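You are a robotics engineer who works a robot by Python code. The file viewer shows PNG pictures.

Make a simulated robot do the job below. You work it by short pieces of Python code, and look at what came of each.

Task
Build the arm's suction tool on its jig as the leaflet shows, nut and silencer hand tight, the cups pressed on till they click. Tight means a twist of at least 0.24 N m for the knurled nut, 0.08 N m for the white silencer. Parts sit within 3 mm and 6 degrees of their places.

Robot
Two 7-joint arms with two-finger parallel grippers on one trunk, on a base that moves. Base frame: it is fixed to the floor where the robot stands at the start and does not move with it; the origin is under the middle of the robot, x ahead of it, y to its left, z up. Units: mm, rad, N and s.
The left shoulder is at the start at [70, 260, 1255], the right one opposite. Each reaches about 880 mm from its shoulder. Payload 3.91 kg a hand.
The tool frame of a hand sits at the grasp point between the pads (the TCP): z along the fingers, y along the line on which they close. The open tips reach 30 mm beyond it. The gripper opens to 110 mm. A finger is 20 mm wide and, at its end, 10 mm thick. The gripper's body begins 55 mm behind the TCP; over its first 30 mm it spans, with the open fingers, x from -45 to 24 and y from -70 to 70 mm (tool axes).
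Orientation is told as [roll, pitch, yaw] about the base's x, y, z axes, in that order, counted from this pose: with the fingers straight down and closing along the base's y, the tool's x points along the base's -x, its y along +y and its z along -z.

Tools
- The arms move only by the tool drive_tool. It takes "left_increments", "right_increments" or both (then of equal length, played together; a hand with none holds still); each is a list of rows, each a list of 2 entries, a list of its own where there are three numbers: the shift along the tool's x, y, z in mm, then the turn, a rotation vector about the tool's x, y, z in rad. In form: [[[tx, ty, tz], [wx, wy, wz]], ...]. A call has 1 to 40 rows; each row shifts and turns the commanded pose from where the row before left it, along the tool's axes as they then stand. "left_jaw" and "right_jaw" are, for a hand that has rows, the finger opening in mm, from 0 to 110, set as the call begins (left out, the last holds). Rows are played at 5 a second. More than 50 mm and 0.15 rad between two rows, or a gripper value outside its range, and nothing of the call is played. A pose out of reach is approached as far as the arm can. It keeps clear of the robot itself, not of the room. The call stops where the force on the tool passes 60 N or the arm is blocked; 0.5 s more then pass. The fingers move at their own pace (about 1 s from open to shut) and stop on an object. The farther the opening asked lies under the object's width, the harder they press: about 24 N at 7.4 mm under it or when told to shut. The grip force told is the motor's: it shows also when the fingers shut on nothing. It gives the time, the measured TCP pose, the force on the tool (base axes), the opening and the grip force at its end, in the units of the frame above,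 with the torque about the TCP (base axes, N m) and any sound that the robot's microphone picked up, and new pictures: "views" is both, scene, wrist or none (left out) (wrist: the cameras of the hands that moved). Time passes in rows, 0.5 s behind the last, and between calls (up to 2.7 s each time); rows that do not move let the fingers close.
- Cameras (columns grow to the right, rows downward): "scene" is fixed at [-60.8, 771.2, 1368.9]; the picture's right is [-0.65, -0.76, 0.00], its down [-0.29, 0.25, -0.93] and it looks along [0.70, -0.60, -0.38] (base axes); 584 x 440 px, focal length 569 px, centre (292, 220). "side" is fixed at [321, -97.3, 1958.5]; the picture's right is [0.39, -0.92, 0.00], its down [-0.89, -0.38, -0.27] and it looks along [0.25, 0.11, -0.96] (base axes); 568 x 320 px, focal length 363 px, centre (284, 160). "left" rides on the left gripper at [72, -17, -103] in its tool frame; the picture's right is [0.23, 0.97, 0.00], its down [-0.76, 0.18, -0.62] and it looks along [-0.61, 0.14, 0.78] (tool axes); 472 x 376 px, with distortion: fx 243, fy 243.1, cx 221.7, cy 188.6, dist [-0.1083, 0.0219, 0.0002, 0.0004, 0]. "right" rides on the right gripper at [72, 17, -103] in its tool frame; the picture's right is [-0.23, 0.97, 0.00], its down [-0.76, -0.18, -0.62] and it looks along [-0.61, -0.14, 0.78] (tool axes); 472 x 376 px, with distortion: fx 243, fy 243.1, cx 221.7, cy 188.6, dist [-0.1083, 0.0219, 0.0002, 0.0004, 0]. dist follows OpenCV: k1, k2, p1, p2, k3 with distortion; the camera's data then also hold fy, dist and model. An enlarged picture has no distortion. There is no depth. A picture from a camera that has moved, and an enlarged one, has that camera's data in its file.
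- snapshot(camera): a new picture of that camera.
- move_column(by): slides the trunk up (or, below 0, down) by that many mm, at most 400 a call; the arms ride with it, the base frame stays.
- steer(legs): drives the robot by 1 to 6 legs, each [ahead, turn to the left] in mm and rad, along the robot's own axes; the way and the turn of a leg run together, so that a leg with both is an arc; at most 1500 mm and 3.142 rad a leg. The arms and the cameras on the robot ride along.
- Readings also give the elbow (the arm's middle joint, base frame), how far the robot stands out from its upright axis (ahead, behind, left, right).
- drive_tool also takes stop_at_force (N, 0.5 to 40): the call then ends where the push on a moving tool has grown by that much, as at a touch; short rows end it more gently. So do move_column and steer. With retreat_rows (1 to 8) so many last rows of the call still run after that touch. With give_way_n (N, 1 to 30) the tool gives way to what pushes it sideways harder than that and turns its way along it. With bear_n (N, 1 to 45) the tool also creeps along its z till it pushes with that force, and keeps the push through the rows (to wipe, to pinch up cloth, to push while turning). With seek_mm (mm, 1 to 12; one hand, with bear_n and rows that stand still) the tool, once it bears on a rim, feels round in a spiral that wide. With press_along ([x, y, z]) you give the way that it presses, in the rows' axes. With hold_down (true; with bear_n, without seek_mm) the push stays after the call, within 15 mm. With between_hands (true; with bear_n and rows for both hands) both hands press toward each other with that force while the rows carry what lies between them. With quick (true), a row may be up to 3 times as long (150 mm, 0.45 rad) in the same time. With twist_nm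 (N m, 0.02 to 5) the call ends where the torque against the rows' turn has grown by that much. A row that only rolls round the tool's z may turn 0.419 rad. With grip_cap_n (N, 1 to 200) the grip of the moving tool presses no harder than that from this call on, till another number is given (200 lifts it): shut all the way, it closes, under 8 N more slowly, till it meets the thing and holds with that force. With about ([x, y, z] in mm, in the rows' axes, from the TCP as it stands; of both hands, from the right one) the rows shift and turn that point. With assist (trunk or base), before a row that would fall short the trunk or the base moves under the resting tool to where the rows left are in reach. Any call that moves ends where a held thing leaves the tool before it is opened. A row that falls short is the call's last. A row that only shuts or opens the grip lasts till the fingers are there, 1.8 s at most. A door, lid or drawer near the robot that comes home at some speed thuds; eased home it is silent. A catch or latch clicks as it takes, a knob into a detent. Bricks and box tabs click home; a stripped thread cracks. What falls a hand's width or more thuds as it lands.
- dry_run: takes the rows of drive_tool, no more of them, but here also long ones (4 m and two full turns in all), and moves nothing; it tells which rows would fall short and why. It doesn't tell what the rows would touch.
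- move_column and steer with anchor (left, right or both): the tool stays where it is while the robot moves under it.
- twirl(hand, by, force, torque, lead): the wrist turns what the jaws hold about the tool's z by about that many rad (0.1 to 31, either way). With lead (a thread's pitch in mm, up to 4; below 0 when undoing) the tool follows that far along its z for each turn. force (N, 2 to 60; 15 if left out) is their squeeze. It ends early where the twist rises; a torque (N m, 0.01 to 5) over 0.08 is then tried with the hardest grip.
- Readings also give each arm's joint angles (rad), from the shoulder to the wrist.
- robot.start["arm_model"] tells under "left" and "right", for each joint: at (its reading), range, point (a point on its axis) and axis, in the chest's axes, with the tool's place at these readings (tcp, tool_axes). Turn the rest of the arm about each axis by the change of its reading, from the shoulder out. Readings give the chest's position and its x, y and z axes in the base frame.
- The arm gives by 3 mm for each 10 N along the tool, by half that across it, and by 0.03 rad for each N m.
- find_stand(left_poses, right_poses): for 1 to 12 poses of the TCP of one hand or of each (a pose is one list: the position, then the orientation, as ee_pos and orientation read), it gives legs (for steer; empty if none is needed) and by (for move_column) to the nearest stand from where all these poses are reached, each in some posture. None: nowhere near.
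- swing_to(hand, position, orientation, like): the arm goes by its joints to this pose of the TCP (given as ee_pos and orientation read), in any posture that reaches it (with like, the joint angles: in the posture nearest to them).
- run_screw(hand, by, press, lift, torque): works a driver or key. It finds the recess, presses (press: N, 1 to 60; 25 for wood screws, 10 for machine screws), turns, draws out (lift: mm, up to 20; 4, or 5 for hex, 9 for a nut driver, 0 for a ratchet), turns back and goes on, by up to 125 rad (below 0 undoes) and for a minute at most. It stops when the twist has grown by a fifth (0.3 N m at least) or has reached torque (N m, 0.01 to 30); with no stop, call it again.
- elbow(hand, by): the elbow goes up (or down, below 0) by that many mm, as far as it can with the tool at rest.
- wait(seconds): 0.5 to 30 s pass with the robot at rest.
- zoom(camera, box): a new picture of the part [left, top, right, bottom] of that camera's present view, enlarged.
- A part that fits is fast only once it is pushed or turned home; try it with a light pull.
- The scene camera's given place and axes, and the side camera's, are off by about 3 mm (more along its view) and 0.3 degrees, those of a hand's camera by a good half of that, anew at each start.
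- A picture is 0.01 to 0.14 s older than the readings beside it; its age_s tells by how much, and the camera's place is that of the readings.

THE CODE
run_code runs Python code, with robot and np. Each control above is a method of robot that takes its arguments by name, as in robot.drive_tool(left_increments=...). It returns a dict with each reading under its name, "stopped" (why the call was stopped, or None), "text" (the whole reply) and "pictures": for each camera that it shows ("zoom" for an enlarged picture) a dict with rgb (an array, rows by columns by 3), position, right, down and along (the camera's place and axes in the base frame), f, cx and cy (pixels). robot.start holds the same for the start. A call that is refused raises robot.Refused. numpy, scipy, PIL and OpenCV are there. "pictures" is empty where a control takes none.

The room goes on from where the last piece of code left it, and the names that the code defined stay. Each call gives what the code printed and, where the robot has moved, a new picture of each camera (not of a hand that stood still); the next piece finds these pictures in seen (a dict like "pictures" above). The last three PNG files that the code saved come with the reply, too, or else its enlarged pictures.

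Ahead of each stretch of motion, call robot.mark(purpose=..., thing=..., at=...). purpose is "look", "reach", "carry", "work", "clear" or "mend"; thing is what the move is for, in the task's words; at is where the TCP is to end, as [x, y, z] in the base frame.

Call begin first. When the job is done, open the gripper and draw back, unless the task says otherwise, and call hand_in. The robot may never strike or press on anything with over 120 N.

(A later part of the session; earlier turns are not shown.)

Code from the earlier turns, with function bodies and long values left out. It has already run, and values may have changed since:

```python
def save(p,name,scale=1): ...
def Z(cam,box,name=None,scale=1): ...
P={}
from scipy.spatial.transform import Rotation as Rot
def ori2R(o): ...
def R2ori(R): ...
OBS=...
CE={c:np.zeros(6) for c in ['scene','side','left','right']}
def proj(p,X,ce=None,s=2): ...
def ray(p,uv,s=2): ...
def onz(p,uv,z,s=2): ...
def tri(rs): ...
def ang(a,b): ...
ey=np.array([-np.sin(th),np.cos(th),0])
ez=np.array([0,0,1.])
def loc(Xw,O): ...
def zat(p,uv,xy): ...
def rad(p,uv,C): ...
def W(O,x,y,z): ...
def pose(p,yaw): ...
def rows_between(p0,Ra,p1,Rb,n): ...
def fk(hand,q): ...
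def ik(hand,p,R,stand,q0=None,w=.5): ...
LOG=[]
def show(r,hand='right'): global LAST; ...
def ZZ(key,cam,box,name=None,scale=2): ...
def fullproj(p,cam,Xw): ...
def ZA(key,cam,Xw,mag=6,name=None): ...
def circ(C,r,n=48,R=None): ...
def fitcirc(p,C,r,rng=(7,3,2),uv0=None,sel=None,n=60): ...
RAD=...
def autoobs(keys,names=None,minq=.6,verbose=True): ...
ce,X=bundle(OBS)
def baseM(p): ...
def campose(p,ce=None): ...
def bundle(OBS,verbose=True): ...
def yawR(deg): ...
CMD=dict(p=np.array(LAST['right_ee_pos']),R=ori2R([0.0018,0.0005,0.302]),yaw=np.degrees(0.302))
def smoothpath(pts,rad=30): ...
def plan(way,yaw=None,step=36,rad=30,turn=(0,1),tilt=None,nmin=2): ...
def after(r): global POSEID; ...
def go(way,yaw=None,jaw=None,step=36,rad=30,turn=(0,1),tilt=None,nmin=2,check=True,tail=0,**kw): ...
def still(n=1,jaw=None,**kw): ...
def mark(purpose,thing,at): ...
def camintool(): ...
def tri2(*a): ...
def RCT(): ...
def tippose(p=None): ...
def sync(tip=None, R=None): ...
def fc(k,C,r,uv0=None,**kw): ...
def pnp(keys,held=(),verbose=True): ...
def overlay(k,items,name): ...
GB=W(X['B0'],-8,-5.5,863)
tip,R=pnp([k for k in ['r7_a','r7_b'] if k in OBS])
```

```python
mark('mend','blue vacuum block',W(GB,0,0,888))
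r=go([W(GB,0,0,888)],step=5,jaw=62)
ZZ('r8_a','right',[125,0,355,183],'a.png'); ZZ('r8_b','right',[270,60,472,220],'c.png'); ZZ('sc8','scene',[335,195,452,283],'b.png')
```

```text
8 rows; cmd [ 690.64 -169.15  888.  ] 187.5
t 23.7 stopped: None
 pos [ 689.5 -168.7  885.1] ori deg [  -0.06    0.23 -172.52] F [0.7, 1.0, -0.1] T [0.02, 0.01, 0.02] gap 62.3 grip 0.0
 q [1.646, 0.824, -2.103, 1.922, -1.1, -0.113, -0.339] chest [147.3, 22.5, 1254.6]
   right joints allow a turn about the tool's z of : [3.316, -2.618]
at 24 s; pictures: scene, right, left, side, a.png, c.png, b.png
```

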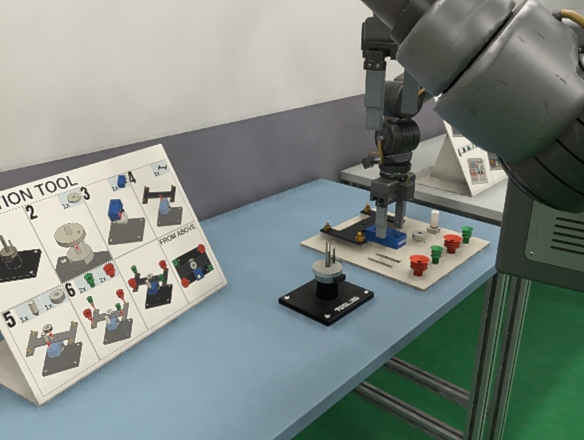

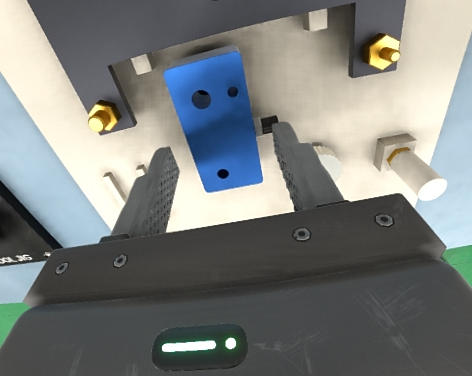

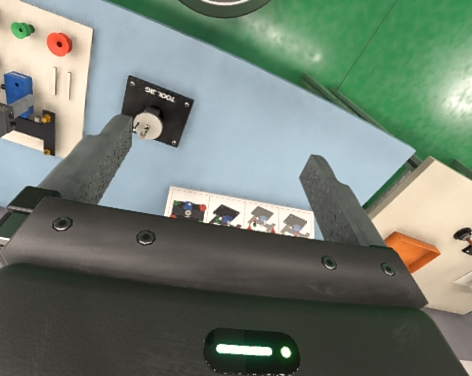

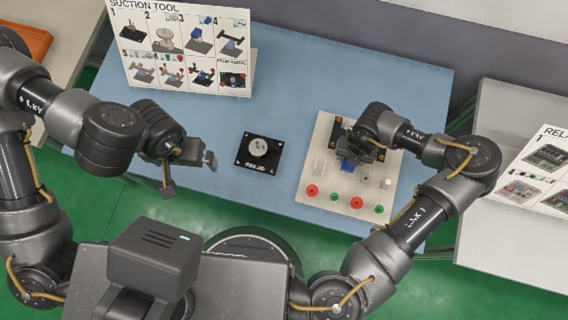

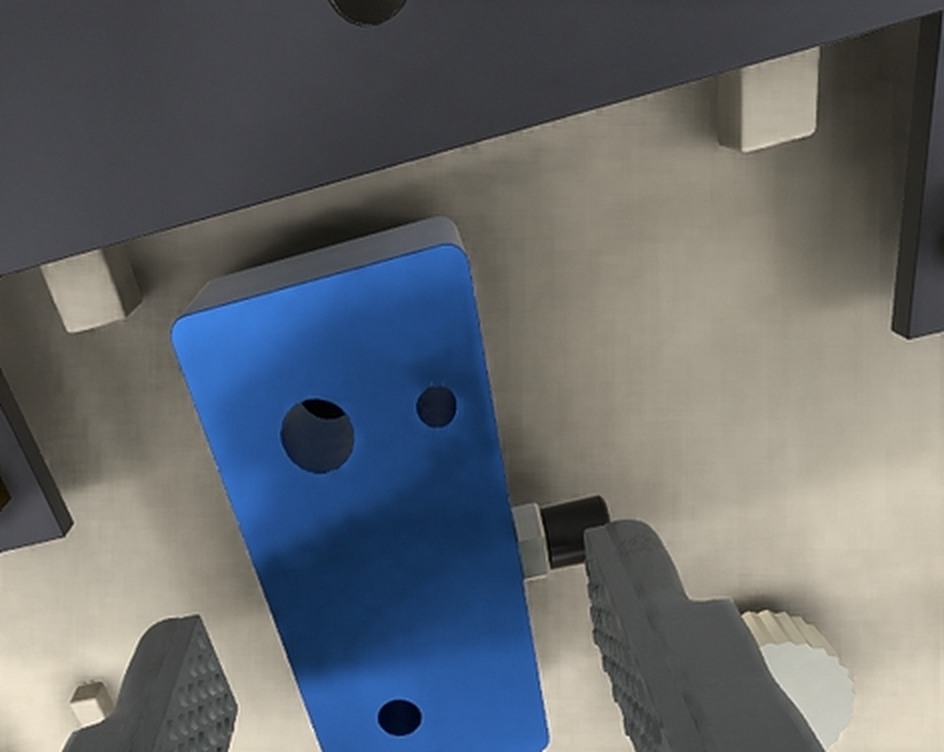

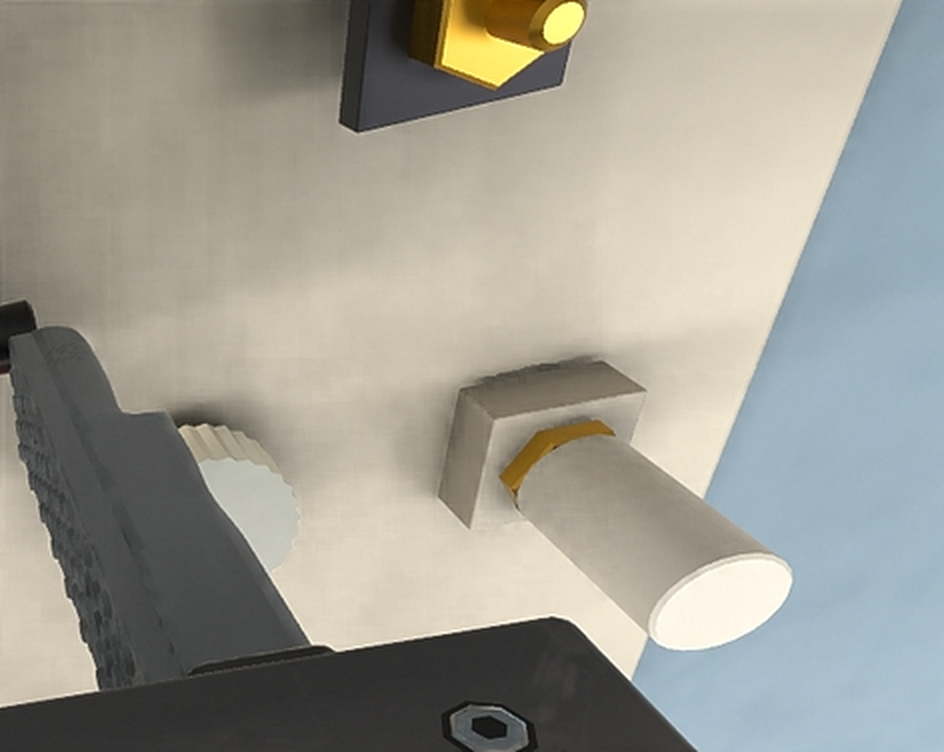

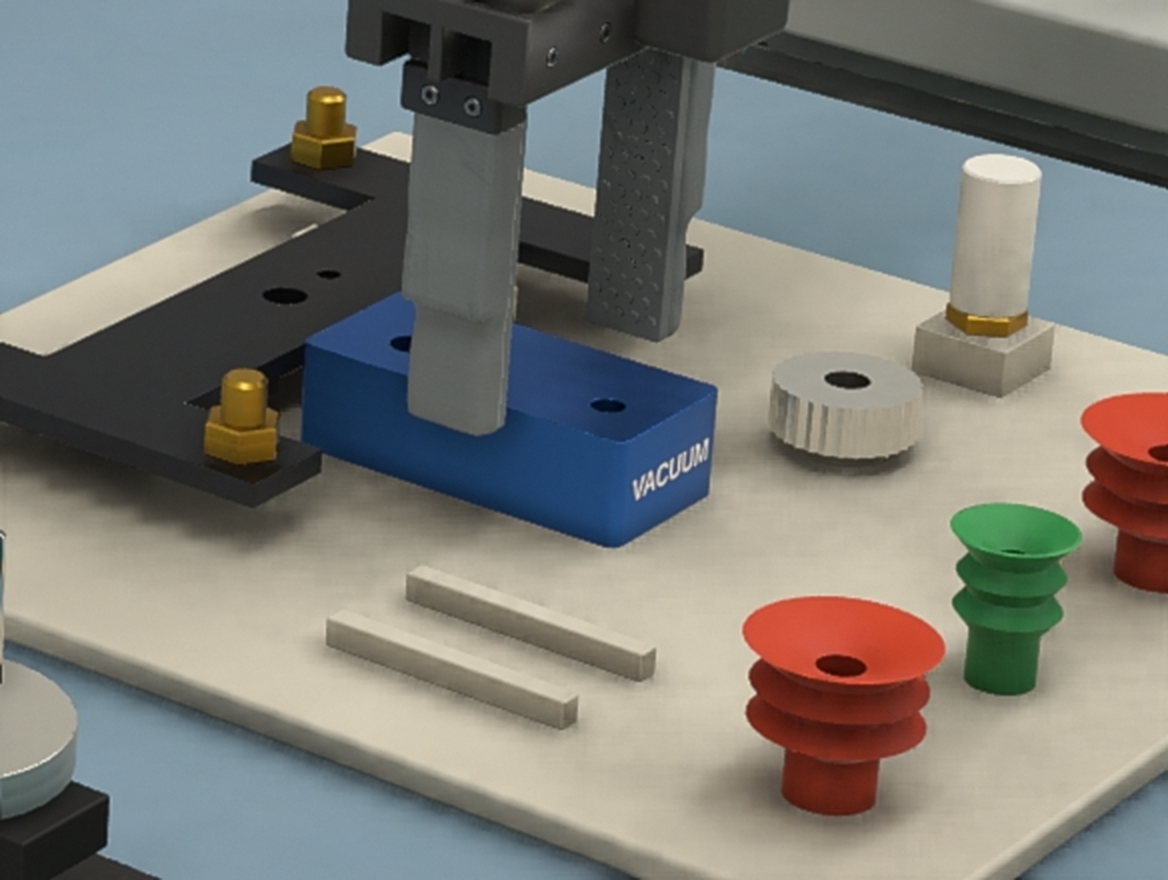

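```python
ZZ('r8_a2','right',[125,0,355,183]); ZZ('sc8b','scene',[335,195,452,283])
autoobs(['r8_b'],names=['sil'],minq=.4)
OBS.setdefault('r8_b',{})['nFR']=(563,22)
tip,R=pnp(['r8_b'])
for n,uv in dict(B0=(318,436),B1=(436,406),B2=(399,717)).items():
    x=onz(P['r8_a'],uv,855); f=fc('r8_a',x,RAD[n]); f=fc('r8_a2',x,RAD[n]); X[n]=onz(P['r8_a2'],f[1],855); print(n,X[n],loc(X[n],X['h0']))
print(tri2(f,fc('sc8b',X['B2'],3.8)))
print(ang(X['B2'],X['B0']),ang(X['B0'],X['B1']),loc(tip,X['B0']))
print('earlier scene picture',onz(P['sc7'],(426,341),855))
```

```text
r8_b sil r 9.06 q 0.93 [ 7.63 -1.75] 
pnp [-1.19  0.41  0.45  0.01  1.18 -1.01] res [ 1.59 -0.21 -1.4   0.22] 
 tip [ 690.19 -168.27  857.08] ori [  -0.11    0.12 -172.48] tip-reading [0.58 0.39 1.98]
   r8_a [317.67 437.1 ] r 5.42 q 1.00
   r8_a2 [317.67 437.12] r 5.42 q 1.00
B0 [ 721.72 -159.2   855.  ] [-49.52  20.72 855.  ]
   r8_a [436.77 407.14] r 2.92 q 0.98
   r8_a2 [436.79 407.17] r 2.92 q 0.98
B1 [ 724.22 -177.05  855.  ] [-49.34   2.7  855.  ]
   r8_a [399.68 718.05] r 3.96 q 1.00
   r8_a2 [399.67 718.06] r 3.96 q 1.00
B2 [ 670.1  -166.34  855.  ] [-101.63   20.28  855.  ]
   sc8b [608.21 406.  ] r 3.68 q 1.00
(array([ 670.29, -166.39,  855.33]), [0.04, 0.04])
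(np.float64(7.881922919825332), np.float64(52.114381899311354)) (np.float64(-82.03910803773567), np.float64(18.023429348427715)) [-32.43  -4.94 857.08]
earlier scene picture [ 721.8  -164.03  855.  ]
at 24 s; pictures: 096_zoom.png, 097_zoom.png
```

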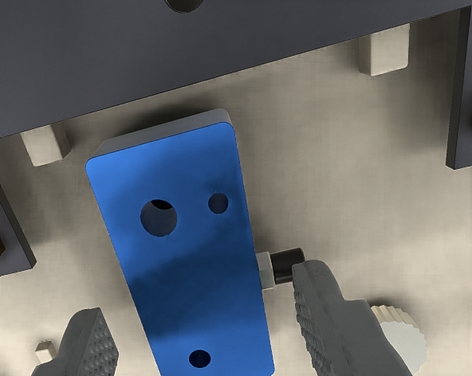

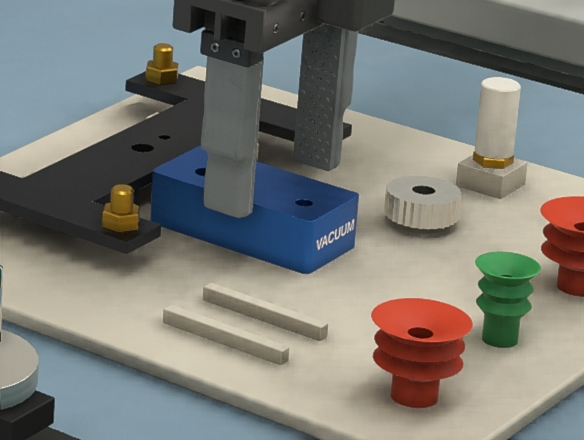

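```python
sync(tip,R)
GB=W(X['B0'],-7.5,-5.3,863)
mark('reach','blue vacuum block',GB)
r=go([W(GB,0,0,886),GB],yaw=187.9,jaw=56,step=6,rad=14,stop_at_force=5)
ZZ('r9_a','right',[125,50,335,217]); 
autoobs(['r9_a'],names=['B0','B1','B2'])
tip,R=pnp(['r9_a']); e=loc(tip,X['B0']); print(e)
if r['stopped'] is None and abs(e[0]+7.5)<2.5 and abs(e[1]+5.3)<2:
    r=still(1,jaw=0)
ZZ('r10_a','right',[125,50,335,217],'a.png'); ZZ('r10_h','right',[130,0,280,100],'c.png'); ZZ('r10_s','right',[350,130,472,250]); ZZ('sc10','scene',[335,195,452,283],'b.png')
```

```text
tip [ 690.19 -168.27  857.08] ori [  -0.11    0.12 -172.48]
10 rows; cmd [ 714.97 -165.42  863.  ] 187.9
t 26.2 stopped: None
 pos [ 713.5 -166.1  862. ] ori deg [   0.17   -0.17 -172.17] F [-0.8, -0.2, -0.4] T [-0.03, 0.0, 0.0] gap 56.0 grip 0.0
 q [1.592, 0.778, -2.103, 1.773, -1.063, -0.084, -0.435] chest [147.3, 22.4, 1254.6]
   right joints allow a turn about the tool's z of : [3.491, -2.618]
r9_a B0 r 5.42 q 1.00 [ 6.74 -1.  ] 
r9_a B1 r 2.92 q 1.00 [ 7.93 -0.46] 
pnp [-0.86  0.15  0.35  0.85 -0.4  -0.21] res [ 0.37  0.4  -0.5  -0.37] 
 tip [ 715.4  -165.6   833.88] ori [   0.17   -0.26 -172.17] tip-reading [1.98 0.6  1.88]
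[ -7.09  -5.53 833.88]
t 27.4 stopped: None
 pos [ 713.9 -166.2  861.8] ori deg [   0.17   -0.17 -172.23] F [0.7, 0.1, 0.8] T [-0.07, 0.13, 0.01] gap 41.9 grip 24.0
 q [1.59, 0.778, -2.103, 1.772, -1.063, -0.084, -0.436] chest [147.2, 22.5, 1254.6]
   left_mean force : [-0.05, 0.09, 0.03]
   right_mean force : [-0.32, 0.03, 0.62]
   right joints allow a turn about the tool's z of : [3.491, -2.618]
at 27 s; pictures: scene, right, side, a.png, c.png, b.png
```

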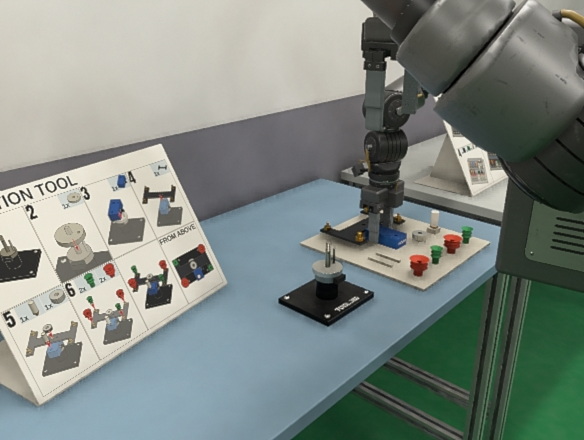

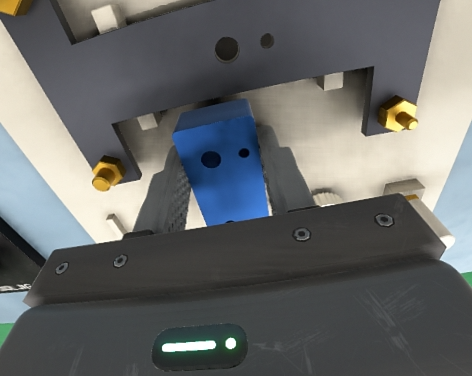

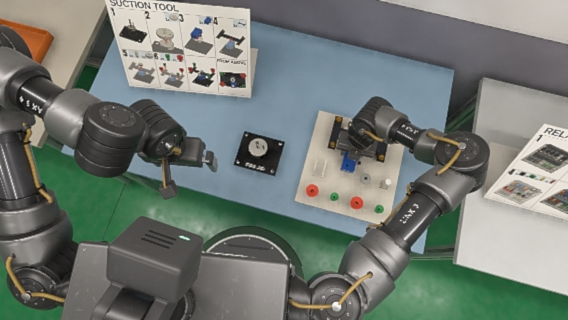

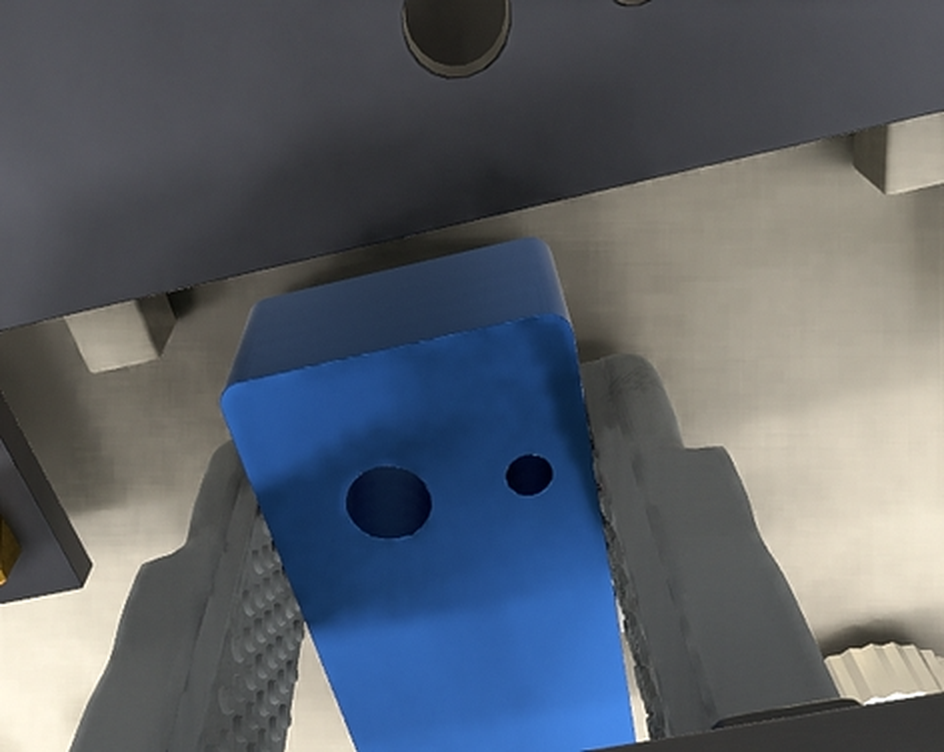

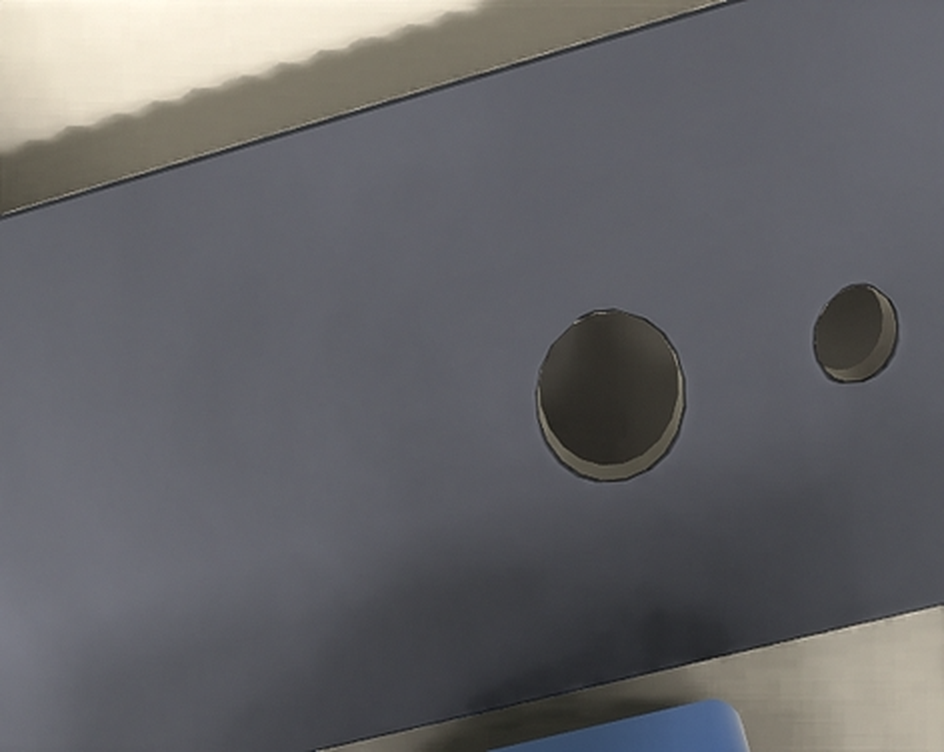

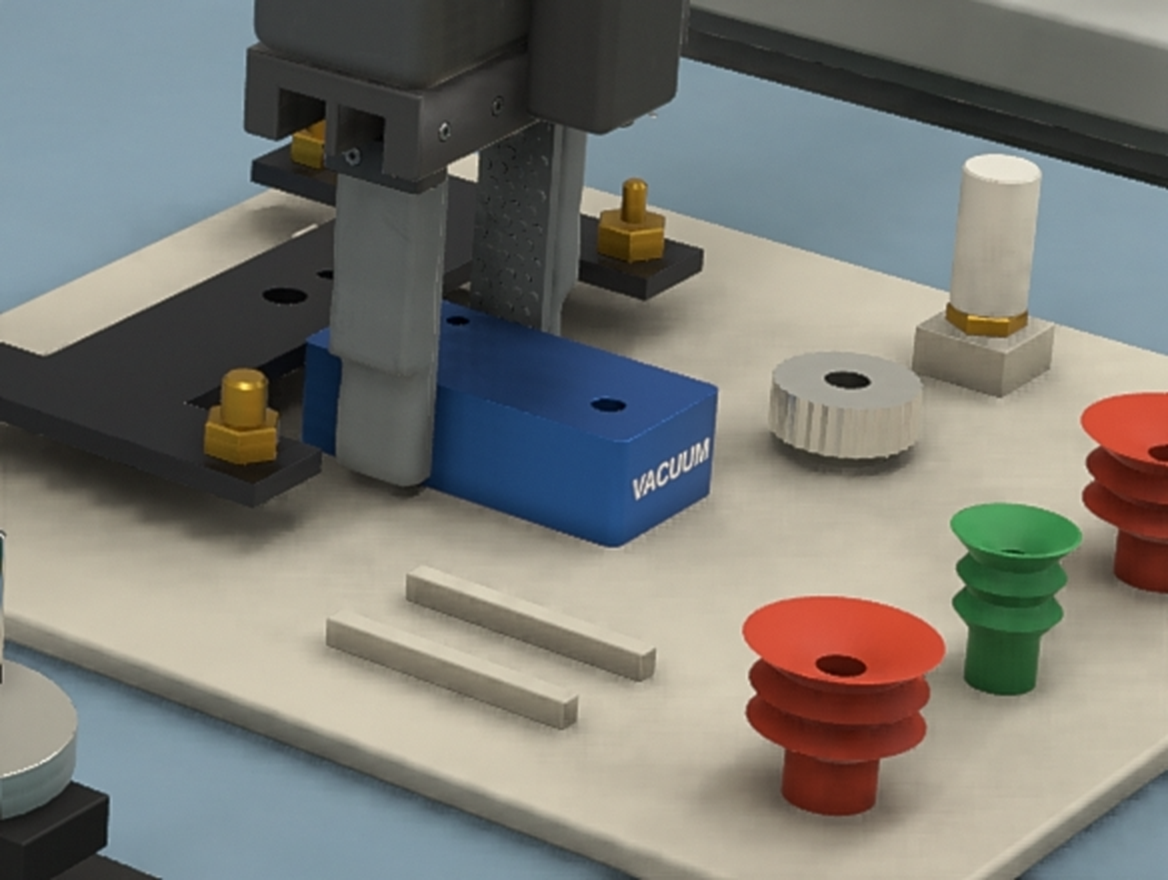

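```python
RAD.update(h0=5.4,h1=2.9)
autoobs(['r10_h'],names=['h0','h1'],minq=.4); autoobs(['r10_a'],names=['B0','B1'])
tip,R=pnp([k for k in ['r10_a','r10_h'] if k in OBS])
HA,HB=[R.T@(onz(P['r10_a'],OBS['r10_a'][n],855)-tip) for n in('B0','B1')]
HC=R.T@(onz(P['sc10'],fc('sc10',X['B2'],3.8)[1],855.2)-tip); RG=R.copy(); print(HA,HB,HC)
assert abs(HA[0]-7)<2.5 and abs(HA[1]+5.4)<1.5
sync(tip,R)
Rt=yawR(187.35)
tgt=W(X['stud'],0,0,940.8+5+26)-Rt@HA+30*ez
mark('carry','blue vacuum block',tgt-53*ez)
r=go([W(CMD['p'],0,0,1005),W(tgt,0,0,1008),tgt],yaw=187.35,rad=[100,40],step=28)
ZZ('r11_a','right',[125,50,335,217],'a.png'); ZZ('r11_j','right',[115,0,305,151],'c.png'); ZZ('sc11','scene',[287,205,384,278],'b.png')
```

```text
r10_h h0 r 5.53 q 0.60 [ 4.74 -1.78] 
r10_h h1 r 3.10 q 0.72 [ 4.11 -1.48] 
r10_a B0 r 5.42 q 1.00 [10.3  -2.07] 
r10_a B1 r 2.89 q 1.00 [11.51 -1.24] 
pnp [-0.56  0.49 -0.49  1.2  -2.7   4.26] res [-4.35  0.18 -6.57 -1.6   3.57  1.34  2.73 -0.44] 
 tip [ 716.02 -165.8   834.51] ori [   0.2    -0.24 -172.46] tip-reading [2.2  0.5  2.71]
   sc10 [608.62 405.3 ] r 3.68 q 1.00
[  6.35  -5.29 -20.54] [  6.23  12.91 -20.47] [-45.21  -4.61 -20.52]
tip [ 716.02 -165.8   834.51] ori [   0.2    -0.24 -172.46]
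17 rows; cmd [600.75 101.24 981.26] 187.35
t 31.3 stopped: None
 pos [597.3  99.9 977.6] ori deg [   0.11    0.11 -172.06] F [0.5, -0.8, -2.3] T [0.0, -0.03, -0.01] gap 41.9 grip 24.0
 q [1.792, 0.127, -1.932, 1.897, -1.19, 0.103, 0.346] chest [147.4, 22.6, 1254.8]
   right joints allow a turn about the tool's z of : [2.618, -3.491]
at 31 s; pictures: scene, right, side, a.png, c.png, b.png
```

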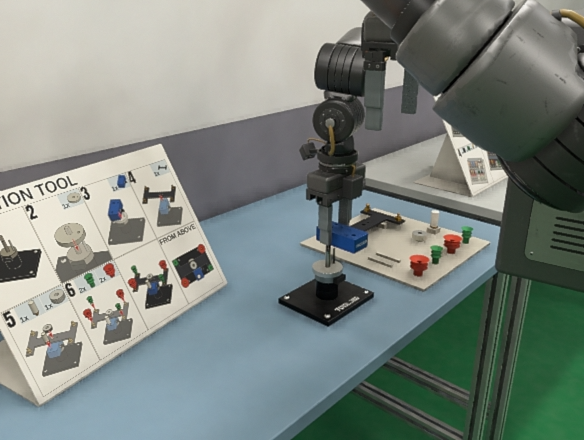

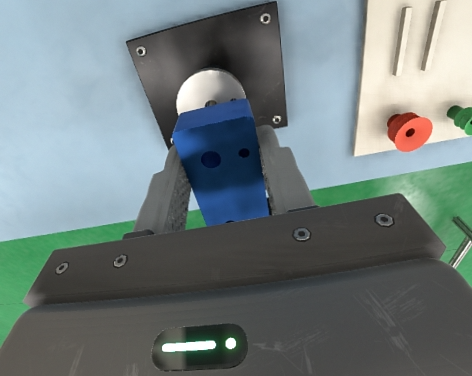

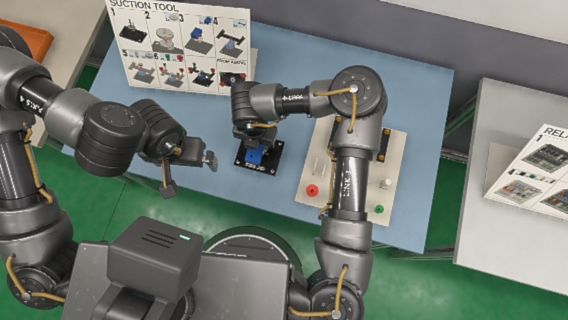

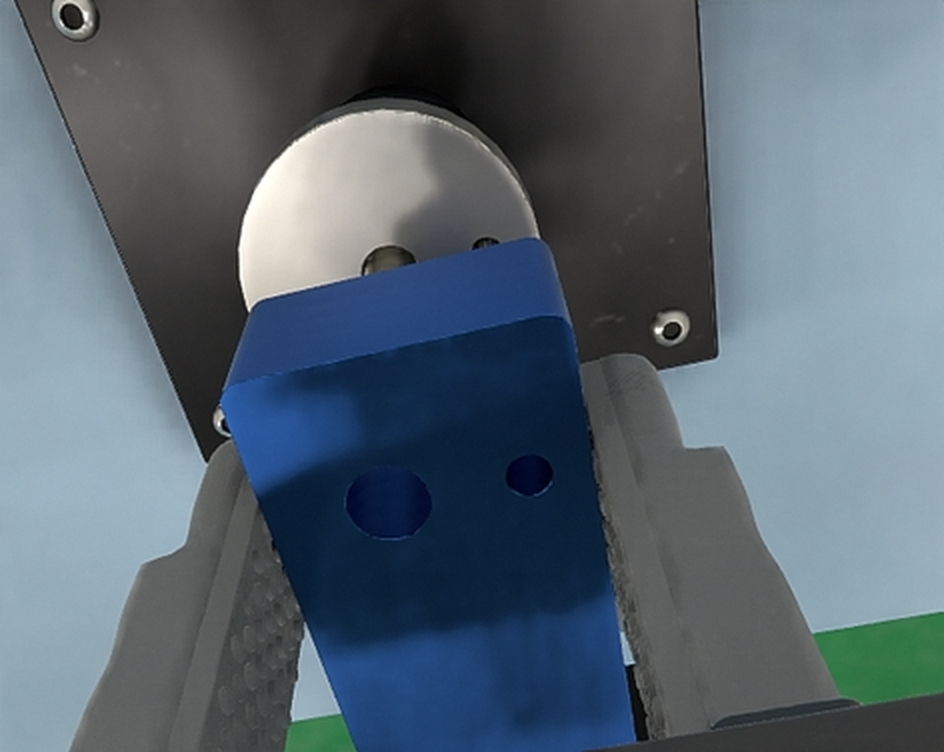

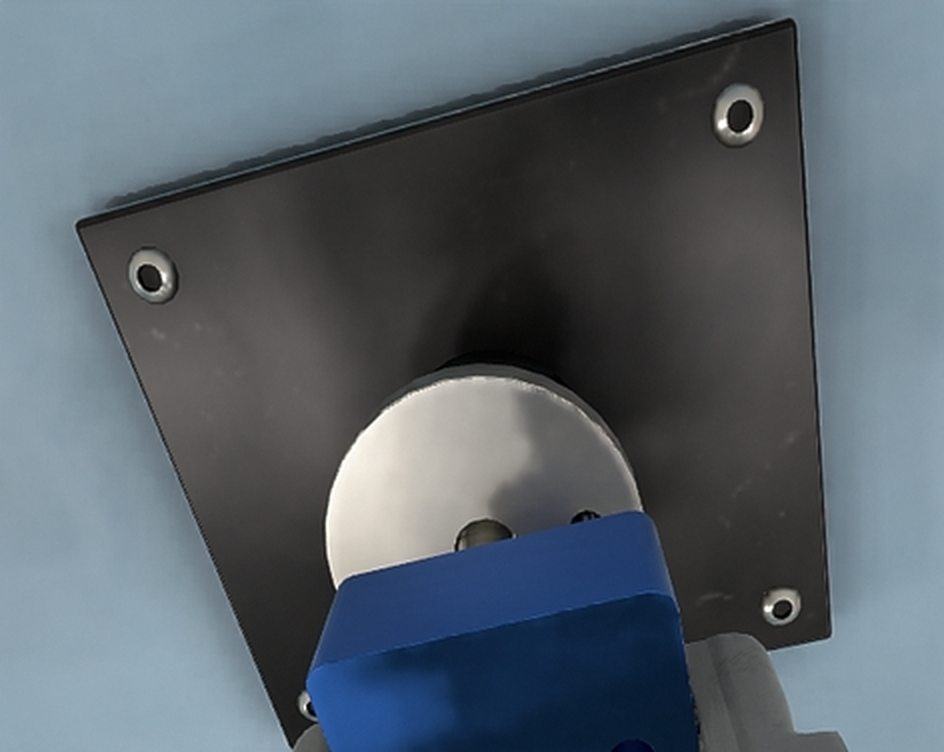

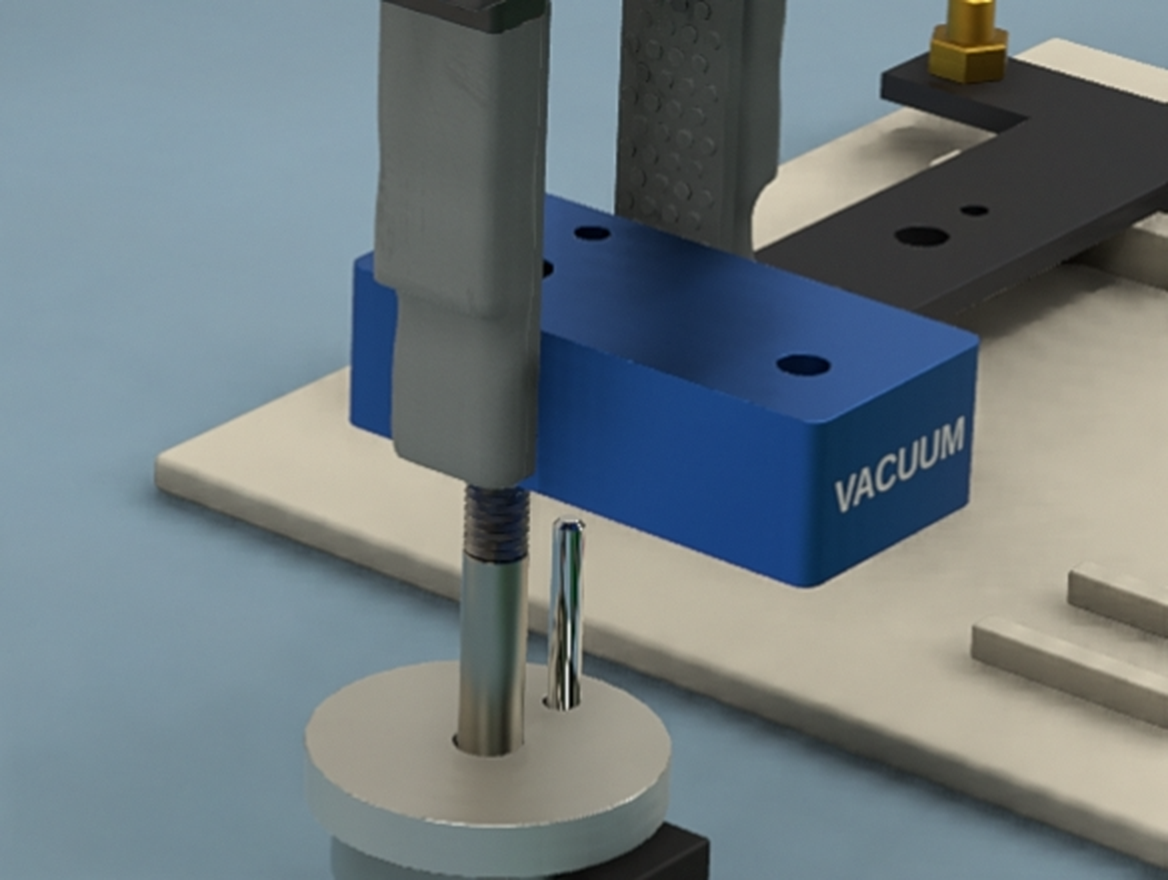

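```python
autoobs(['r11_j'],names=['sBR','sFR','sBL'])
tip,R=pnp(['r11_j'])
fa=fc('r11_a',tip+R@HA,5.4); fb=fc('r11_a',tip+R@HB,2.9); sb=fc('sc11',tip+R@HB,2.7,(592,232)); sC=fc('sc11',tip+R@HC,3.8,(803,365))
b,e=tri2(fb,sb); print(b,e,R.T@(b-tip))
# add these views to the joint fit
OBS['r11_a']={'k1':tuple(fb[1])}; OBS['sc11']={'k1':tuple(sb[1])}
for k in ['r9_a','r10_a','r10_h','r8_b']: OBS.pop(k,None)
OBS['r4_j'].pop('fl',None)
for k in ['sc_jig','l_jig','sd_jig','r_jig','r1_jig','l1_jig','r2_j']:
    autoobs([k],names=[n for n in ['sBR','sFR','sBL','sFL'] if n in OBS[k]],minq=.8,verbose=False)
OBS['r4_a']={'k2':tuple(fitcirc(P['r4_a'],W(X['stud'],0,0,954.9),5.4)[0]),'k3':tuple(fitcirc(P['r4_a'],W(X['pin'],0,0,955),2.9)[0])}
OBS['sc4']={'k2':(562.59,366.95),'k3':(637.11,331.62)}
old=dict(CE); bundle(OBS)
for n in ['stud','pin','k1','k2','k3','sBR','sFR','sBL','sFL','h0','nut','sil']: print(n,X[n],loc(X[n],X['stud']))
tip,R=tippose(P['r11_a']); b=X['k1']; a=onz(P['r11_a'],fa[1],b[2]); c=onz(P['sc11'],sC[1],b[2])
print('tip',tip,np.degrees(R2ori(R)),'a',a,'c',c,ang(a,b),ang(c,a)); print(a-X['stud'],b-X['pin'],R.T@(a-tip))
```

```text
r11_j sBR r 2.40 q 1.00 [ 2.22 -7.04] 
r11_j sFR r 2.35 q 1.00 [ 0.66 -5.5 ] 
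r11_j sBL r 2.38 q 1.00 [ 2.45 -5.92] 
pnp [-0.28  1.04 -0.25 -1.12 -0.07 -0.61] res [-0.26  0.66  0.8   0.23 -0.45 -0.65] 
 tip [598.95  99.88 948.88] ori [   0.16    0.16 -172.14] tip-reading [1.58 0.03 1.28]
   r11_a [388.91 503.15] r 5.41 q 0.87
   r11_a [529.11 475.08] r 2.88 q 0.98
   sc11 [592.22 233.2 ] r 2.67 q 1.00
   sc11 [803.71 365.17] r 3.81 q 1.00
[607.66  88.04 970.84] [0.08, 0.08] [  7.07  12.99 -21.9 ]
rms 0.5909700585993137 max 3.007224993719092
scene [1.   1.56 5.59] [-0.04  0.07 -0.18]
side [ 1.7  -1.38  1.26] [-0.04  0.05 -0.06]
left [-0.75  0.6   1.21] [-0.09 -0.09  0.18]
right [-1.11  0.36 -1.52] [0.01 0.02 0.18]
('left', 0) [-0.5 -0.1  0. ] [-0.06 -0.04  0.  ]
('left', 1) [0.29 0.25 0.07] [0.02 0.   0.06]
('right', 0) [-0.17 -0.1  -0.5 ] [-0.04  0.05  0.02]
('right', 1) [0.22 0.36 0.1 ] [ 0.    0.01 -0.03]
('right', 2) [ 0.14 -0.58  0.29] [0.07 0.01 0.04]
('right', 4) [-1.11 -0.18 -0.31] [ 0.02 -0.06  0.02]
('right', 5) [ 0.25 -0.35  0.24] [ 0.01 -0.01  0.04]
('right', 8) [-0.06  0.28  0.11] [-0.02 -0.01  0.01]
('right', 13) [ 0.19  0.7  -0.05] [-0.03  0.02 -0.05]
sd stud [0.36 0.35 1.13]
stud [606.62 107.1  940.34] [  0.     0.   940.34]
pin [608.94  89.32 923.13] [  0.01 -17.93 923.13]
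k1 [607.89  87.83 970.47] [ -1.22 -19.27 970.47]
k2 [606.74 107.02 954.44] [  0.11  -0.1  954.44]
k3 [609.02  89.21 954.43] [  0.08 -18.05 954.43]
sBR [661.72  55.85 835.74] [ 48.04 -57.92 835.74]
sFR [566.58  43.63 835.68] [-47.88 -57.79 835.68]
sBL [647.   170.81 835.69] [ 48.26  57.98 835.69]
sFL [551.85 158.64 835.62] [-47.68  58.16 835.62]
h0 [ 773.68 -173.72  846.59] [ 129.51 -300.    846.59]
nut [ 657.44 -237.03  845.64] [   6.08 -347.81  845.64]
sil [ 663.53 -298.61  880.26] [   4.18 -409.66  880.26]
tip [599.02  99.62 948.29] [   0.15    0.2  -172.15] a [605.58 105.6  970.47] c [553.36  99.4  970.47] (np.float64(-82.56939585401695), np.float64(17.91380739976893)) (np.float64(6.7700829791935195), np.float64(52.58028458980302))
[-1.04 -1.5  30.14] [-1.05 -1.49 47.34] [  7.39  -4.96 -22.17]
at 31 s; pictures: none, as the robot has not moved
```

```python
# keep the tip calibration tied to the same camera axes
RC=RCT()
HA=R.T@(a-tip); sync(tip,R)
Rt=Rot.from_rotvec(np.radians(.35)*ey).as_matrix()@R
yw=np.degrees(R2ori(Rt)[2])%360; tl=Rot.from_matrix(Rt@yawR(yw).T).as_rotvec()
def tcp_for(Xw,h,Rt): return np.asarray(Xw)-Rt@h-30*Rt[:,2]
t1=tcp_for(W(X['stud'],0,0,969),HA,Rt); t2=tcp_for(W(X['stud'],0,0,917.2),HA,Rt)
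mark('carry','blue vacuum block',t2)
r=go([t1,t2],yaw=yw,tilt=tl,step=4.5,rad=1,stop_at_force=8)
ZZ('sc12','scene',[287,220,384,293],'b.png'); ZZ('r12_a','right',[125,50,335,217],'a.png');
```

```text
tip [599.02  99.62 948.29] ori [   0.15    0.2  -172.15]
15 rows; cmd [599.99 101.2  925.06] 187.85
t 34.7 stopped: None
 pos [598.  102.7 924.2] ori deg [   0.11    0.11 -172.06] F [2.3, 1.1, 1.3] T [-0.01, -0.02, -0.06] gap 41.9 grip 24.2
 q [1.688, 0.11, -1.986, 1.836, -1.155, 0.007, 0.3] chest [147.6, 22.7, 1254.8]
   right joints allow a turn about the tool's z of : [2.793, -3.491]
at 35 s; pictures: scene, right, side, b.png, a.png
```

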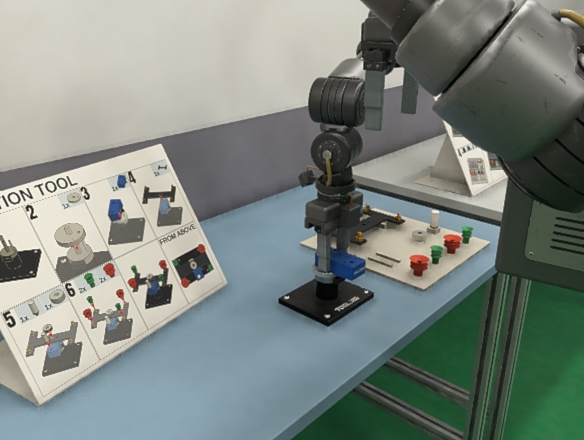

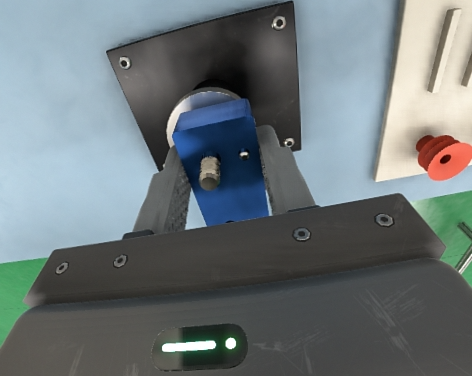

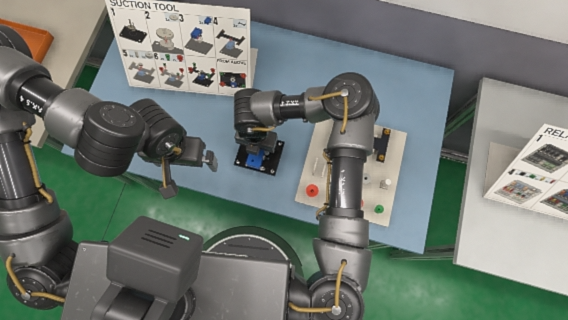

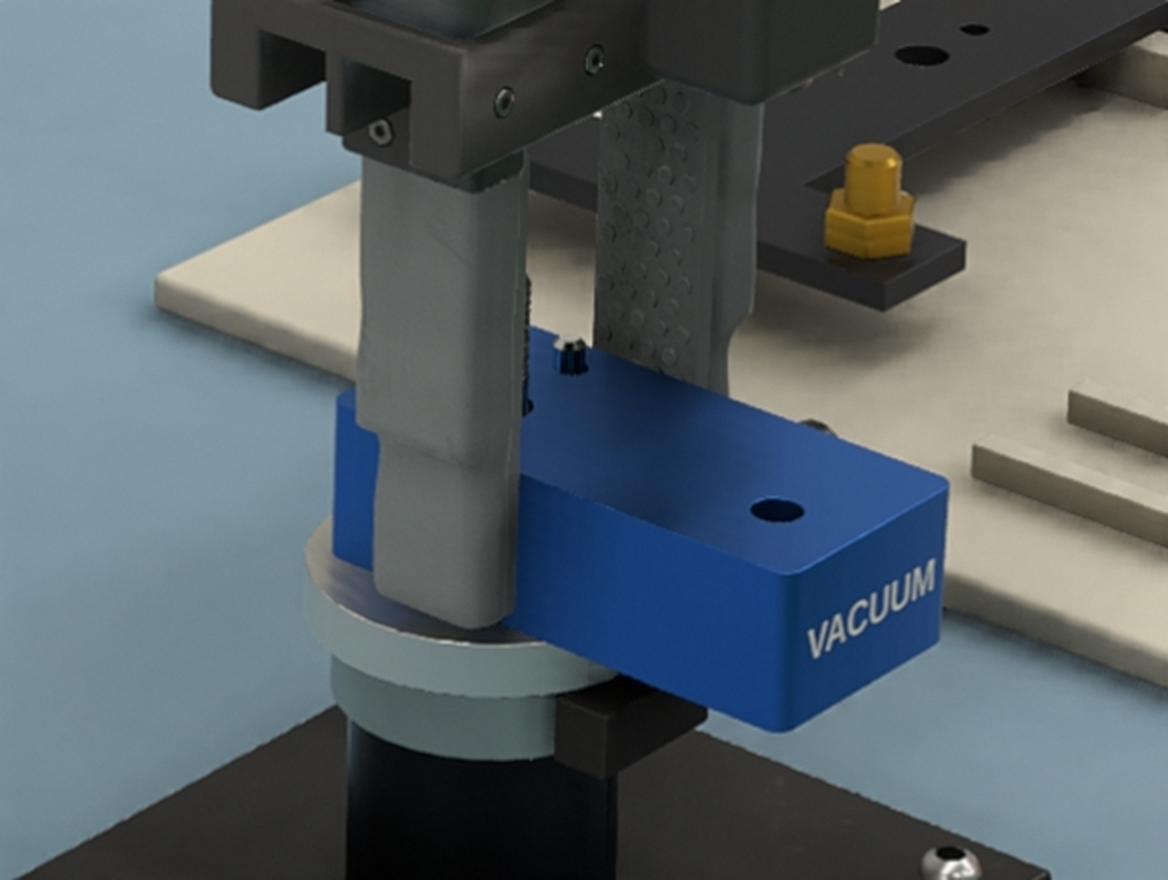

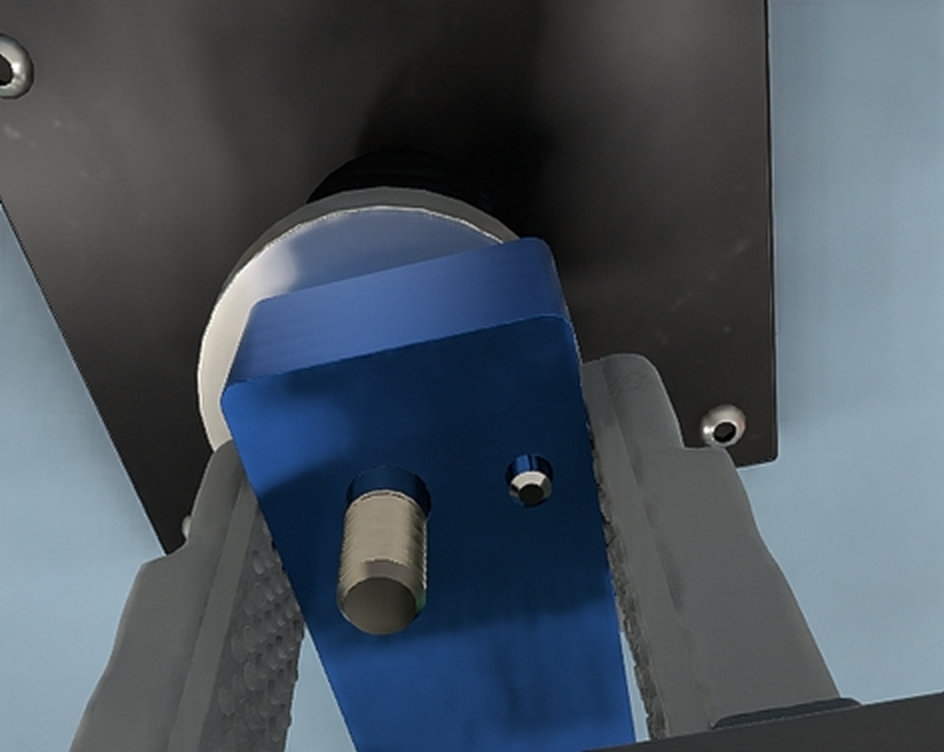

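```python
mark('clear','blue vacuum block',W(CMD['p'],0,0,990))
r=still(1,jaw=56)
GH=W(X['h0'],0,0,895)
mark('reach','H-frame',W(GH,0,0,870.5))
r=go([W(CMD['p'],0,0,1015),W(GH,0,0,975),GH],yaw=97.4,rad=[40,70],turn=(.12,.92),step=34)
ZZ('r13_a','right',[125,20,335,187],'a.png'); ZZ('sc13','scene',[312,190,429,278],'b.png'); ZZ('sc13j','scene',[287,220,384,293],'c.png')
ZZ('sd13j','side',[212,126,307,180]); ZZ('l13j','left',[108,70,208,150])
autoobs(['r13_a'],names=['h0','h1'],minq=.4)
if 'r13_a' in OBS: tip,R=pnp(['r13_a']); print(loc(tip,X['h0']))
for n in ['h0','h1']: print(fitcirc(P['sc13'],X[n],RAD[n]-.2))
```

```text
t 35.5 stopped: None
 pos [596.6 101.1 923.1] ori deg [   0.      0.   -172.06] F [0.2, 0.9, 0.3] T [0.0, 0.01, 0.02] gap 55.8 grip 0.1
 q [1.684, 0.11, -1.988, 1.836, -1.154, 0.005, 0.298] chest [147.3, 22.6, 1254.8]
   left_mean force : [-0.1, -0.01, 0.03]
   right_mean force : [1.25, 0.38, 0.74]
   right joints allow a turn about the tool's z of : [2.793, -3.491]
16 rows; cmd [ 773.68 -173.72  895.  ] 97.4
t 39.1 stopped: None
 pos [ 770.8 -174.1  893.8] ori deg [ 0.   -0.06 97.4 ] F [0.2, 0.0, 0.9] T [-0.02, -0.03, -0.02] gap 55.8 grip 0.0
 q [1.63, 0.761, -2.047, 1.578, -1.134, 0.038, 0.99] chest [147.4, 22.3, 1255.0]
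   right joints allow a turn about the tool's z of : [2.094, -4.014]
r13_a h0 r 5.49 q 0.77 [0.35 6.15] 
pnp [-0.16 -0.88 -0.19  0.4   0.48  0.78] res [-0.03 -0.18] 
 tip [ 772.31 -175.05  865.26] ori [-0.08 -0.04 97.43] tip-reading [ 1.51 -0.98  1.46]
[ -1.53  -1.14 865.26]
(array([514.75, 345.79]), np.float64(5.168273804103961), np.float64(1.0), array([-0.01, -0.29]))
(array([558.71, 324.39]), np.float64(2.603817249198772), np.float64(1.0), array([ 0.15, -0.25]))
at 39 s; pictures: scene, right, side, a.png, b.png, c.png
```

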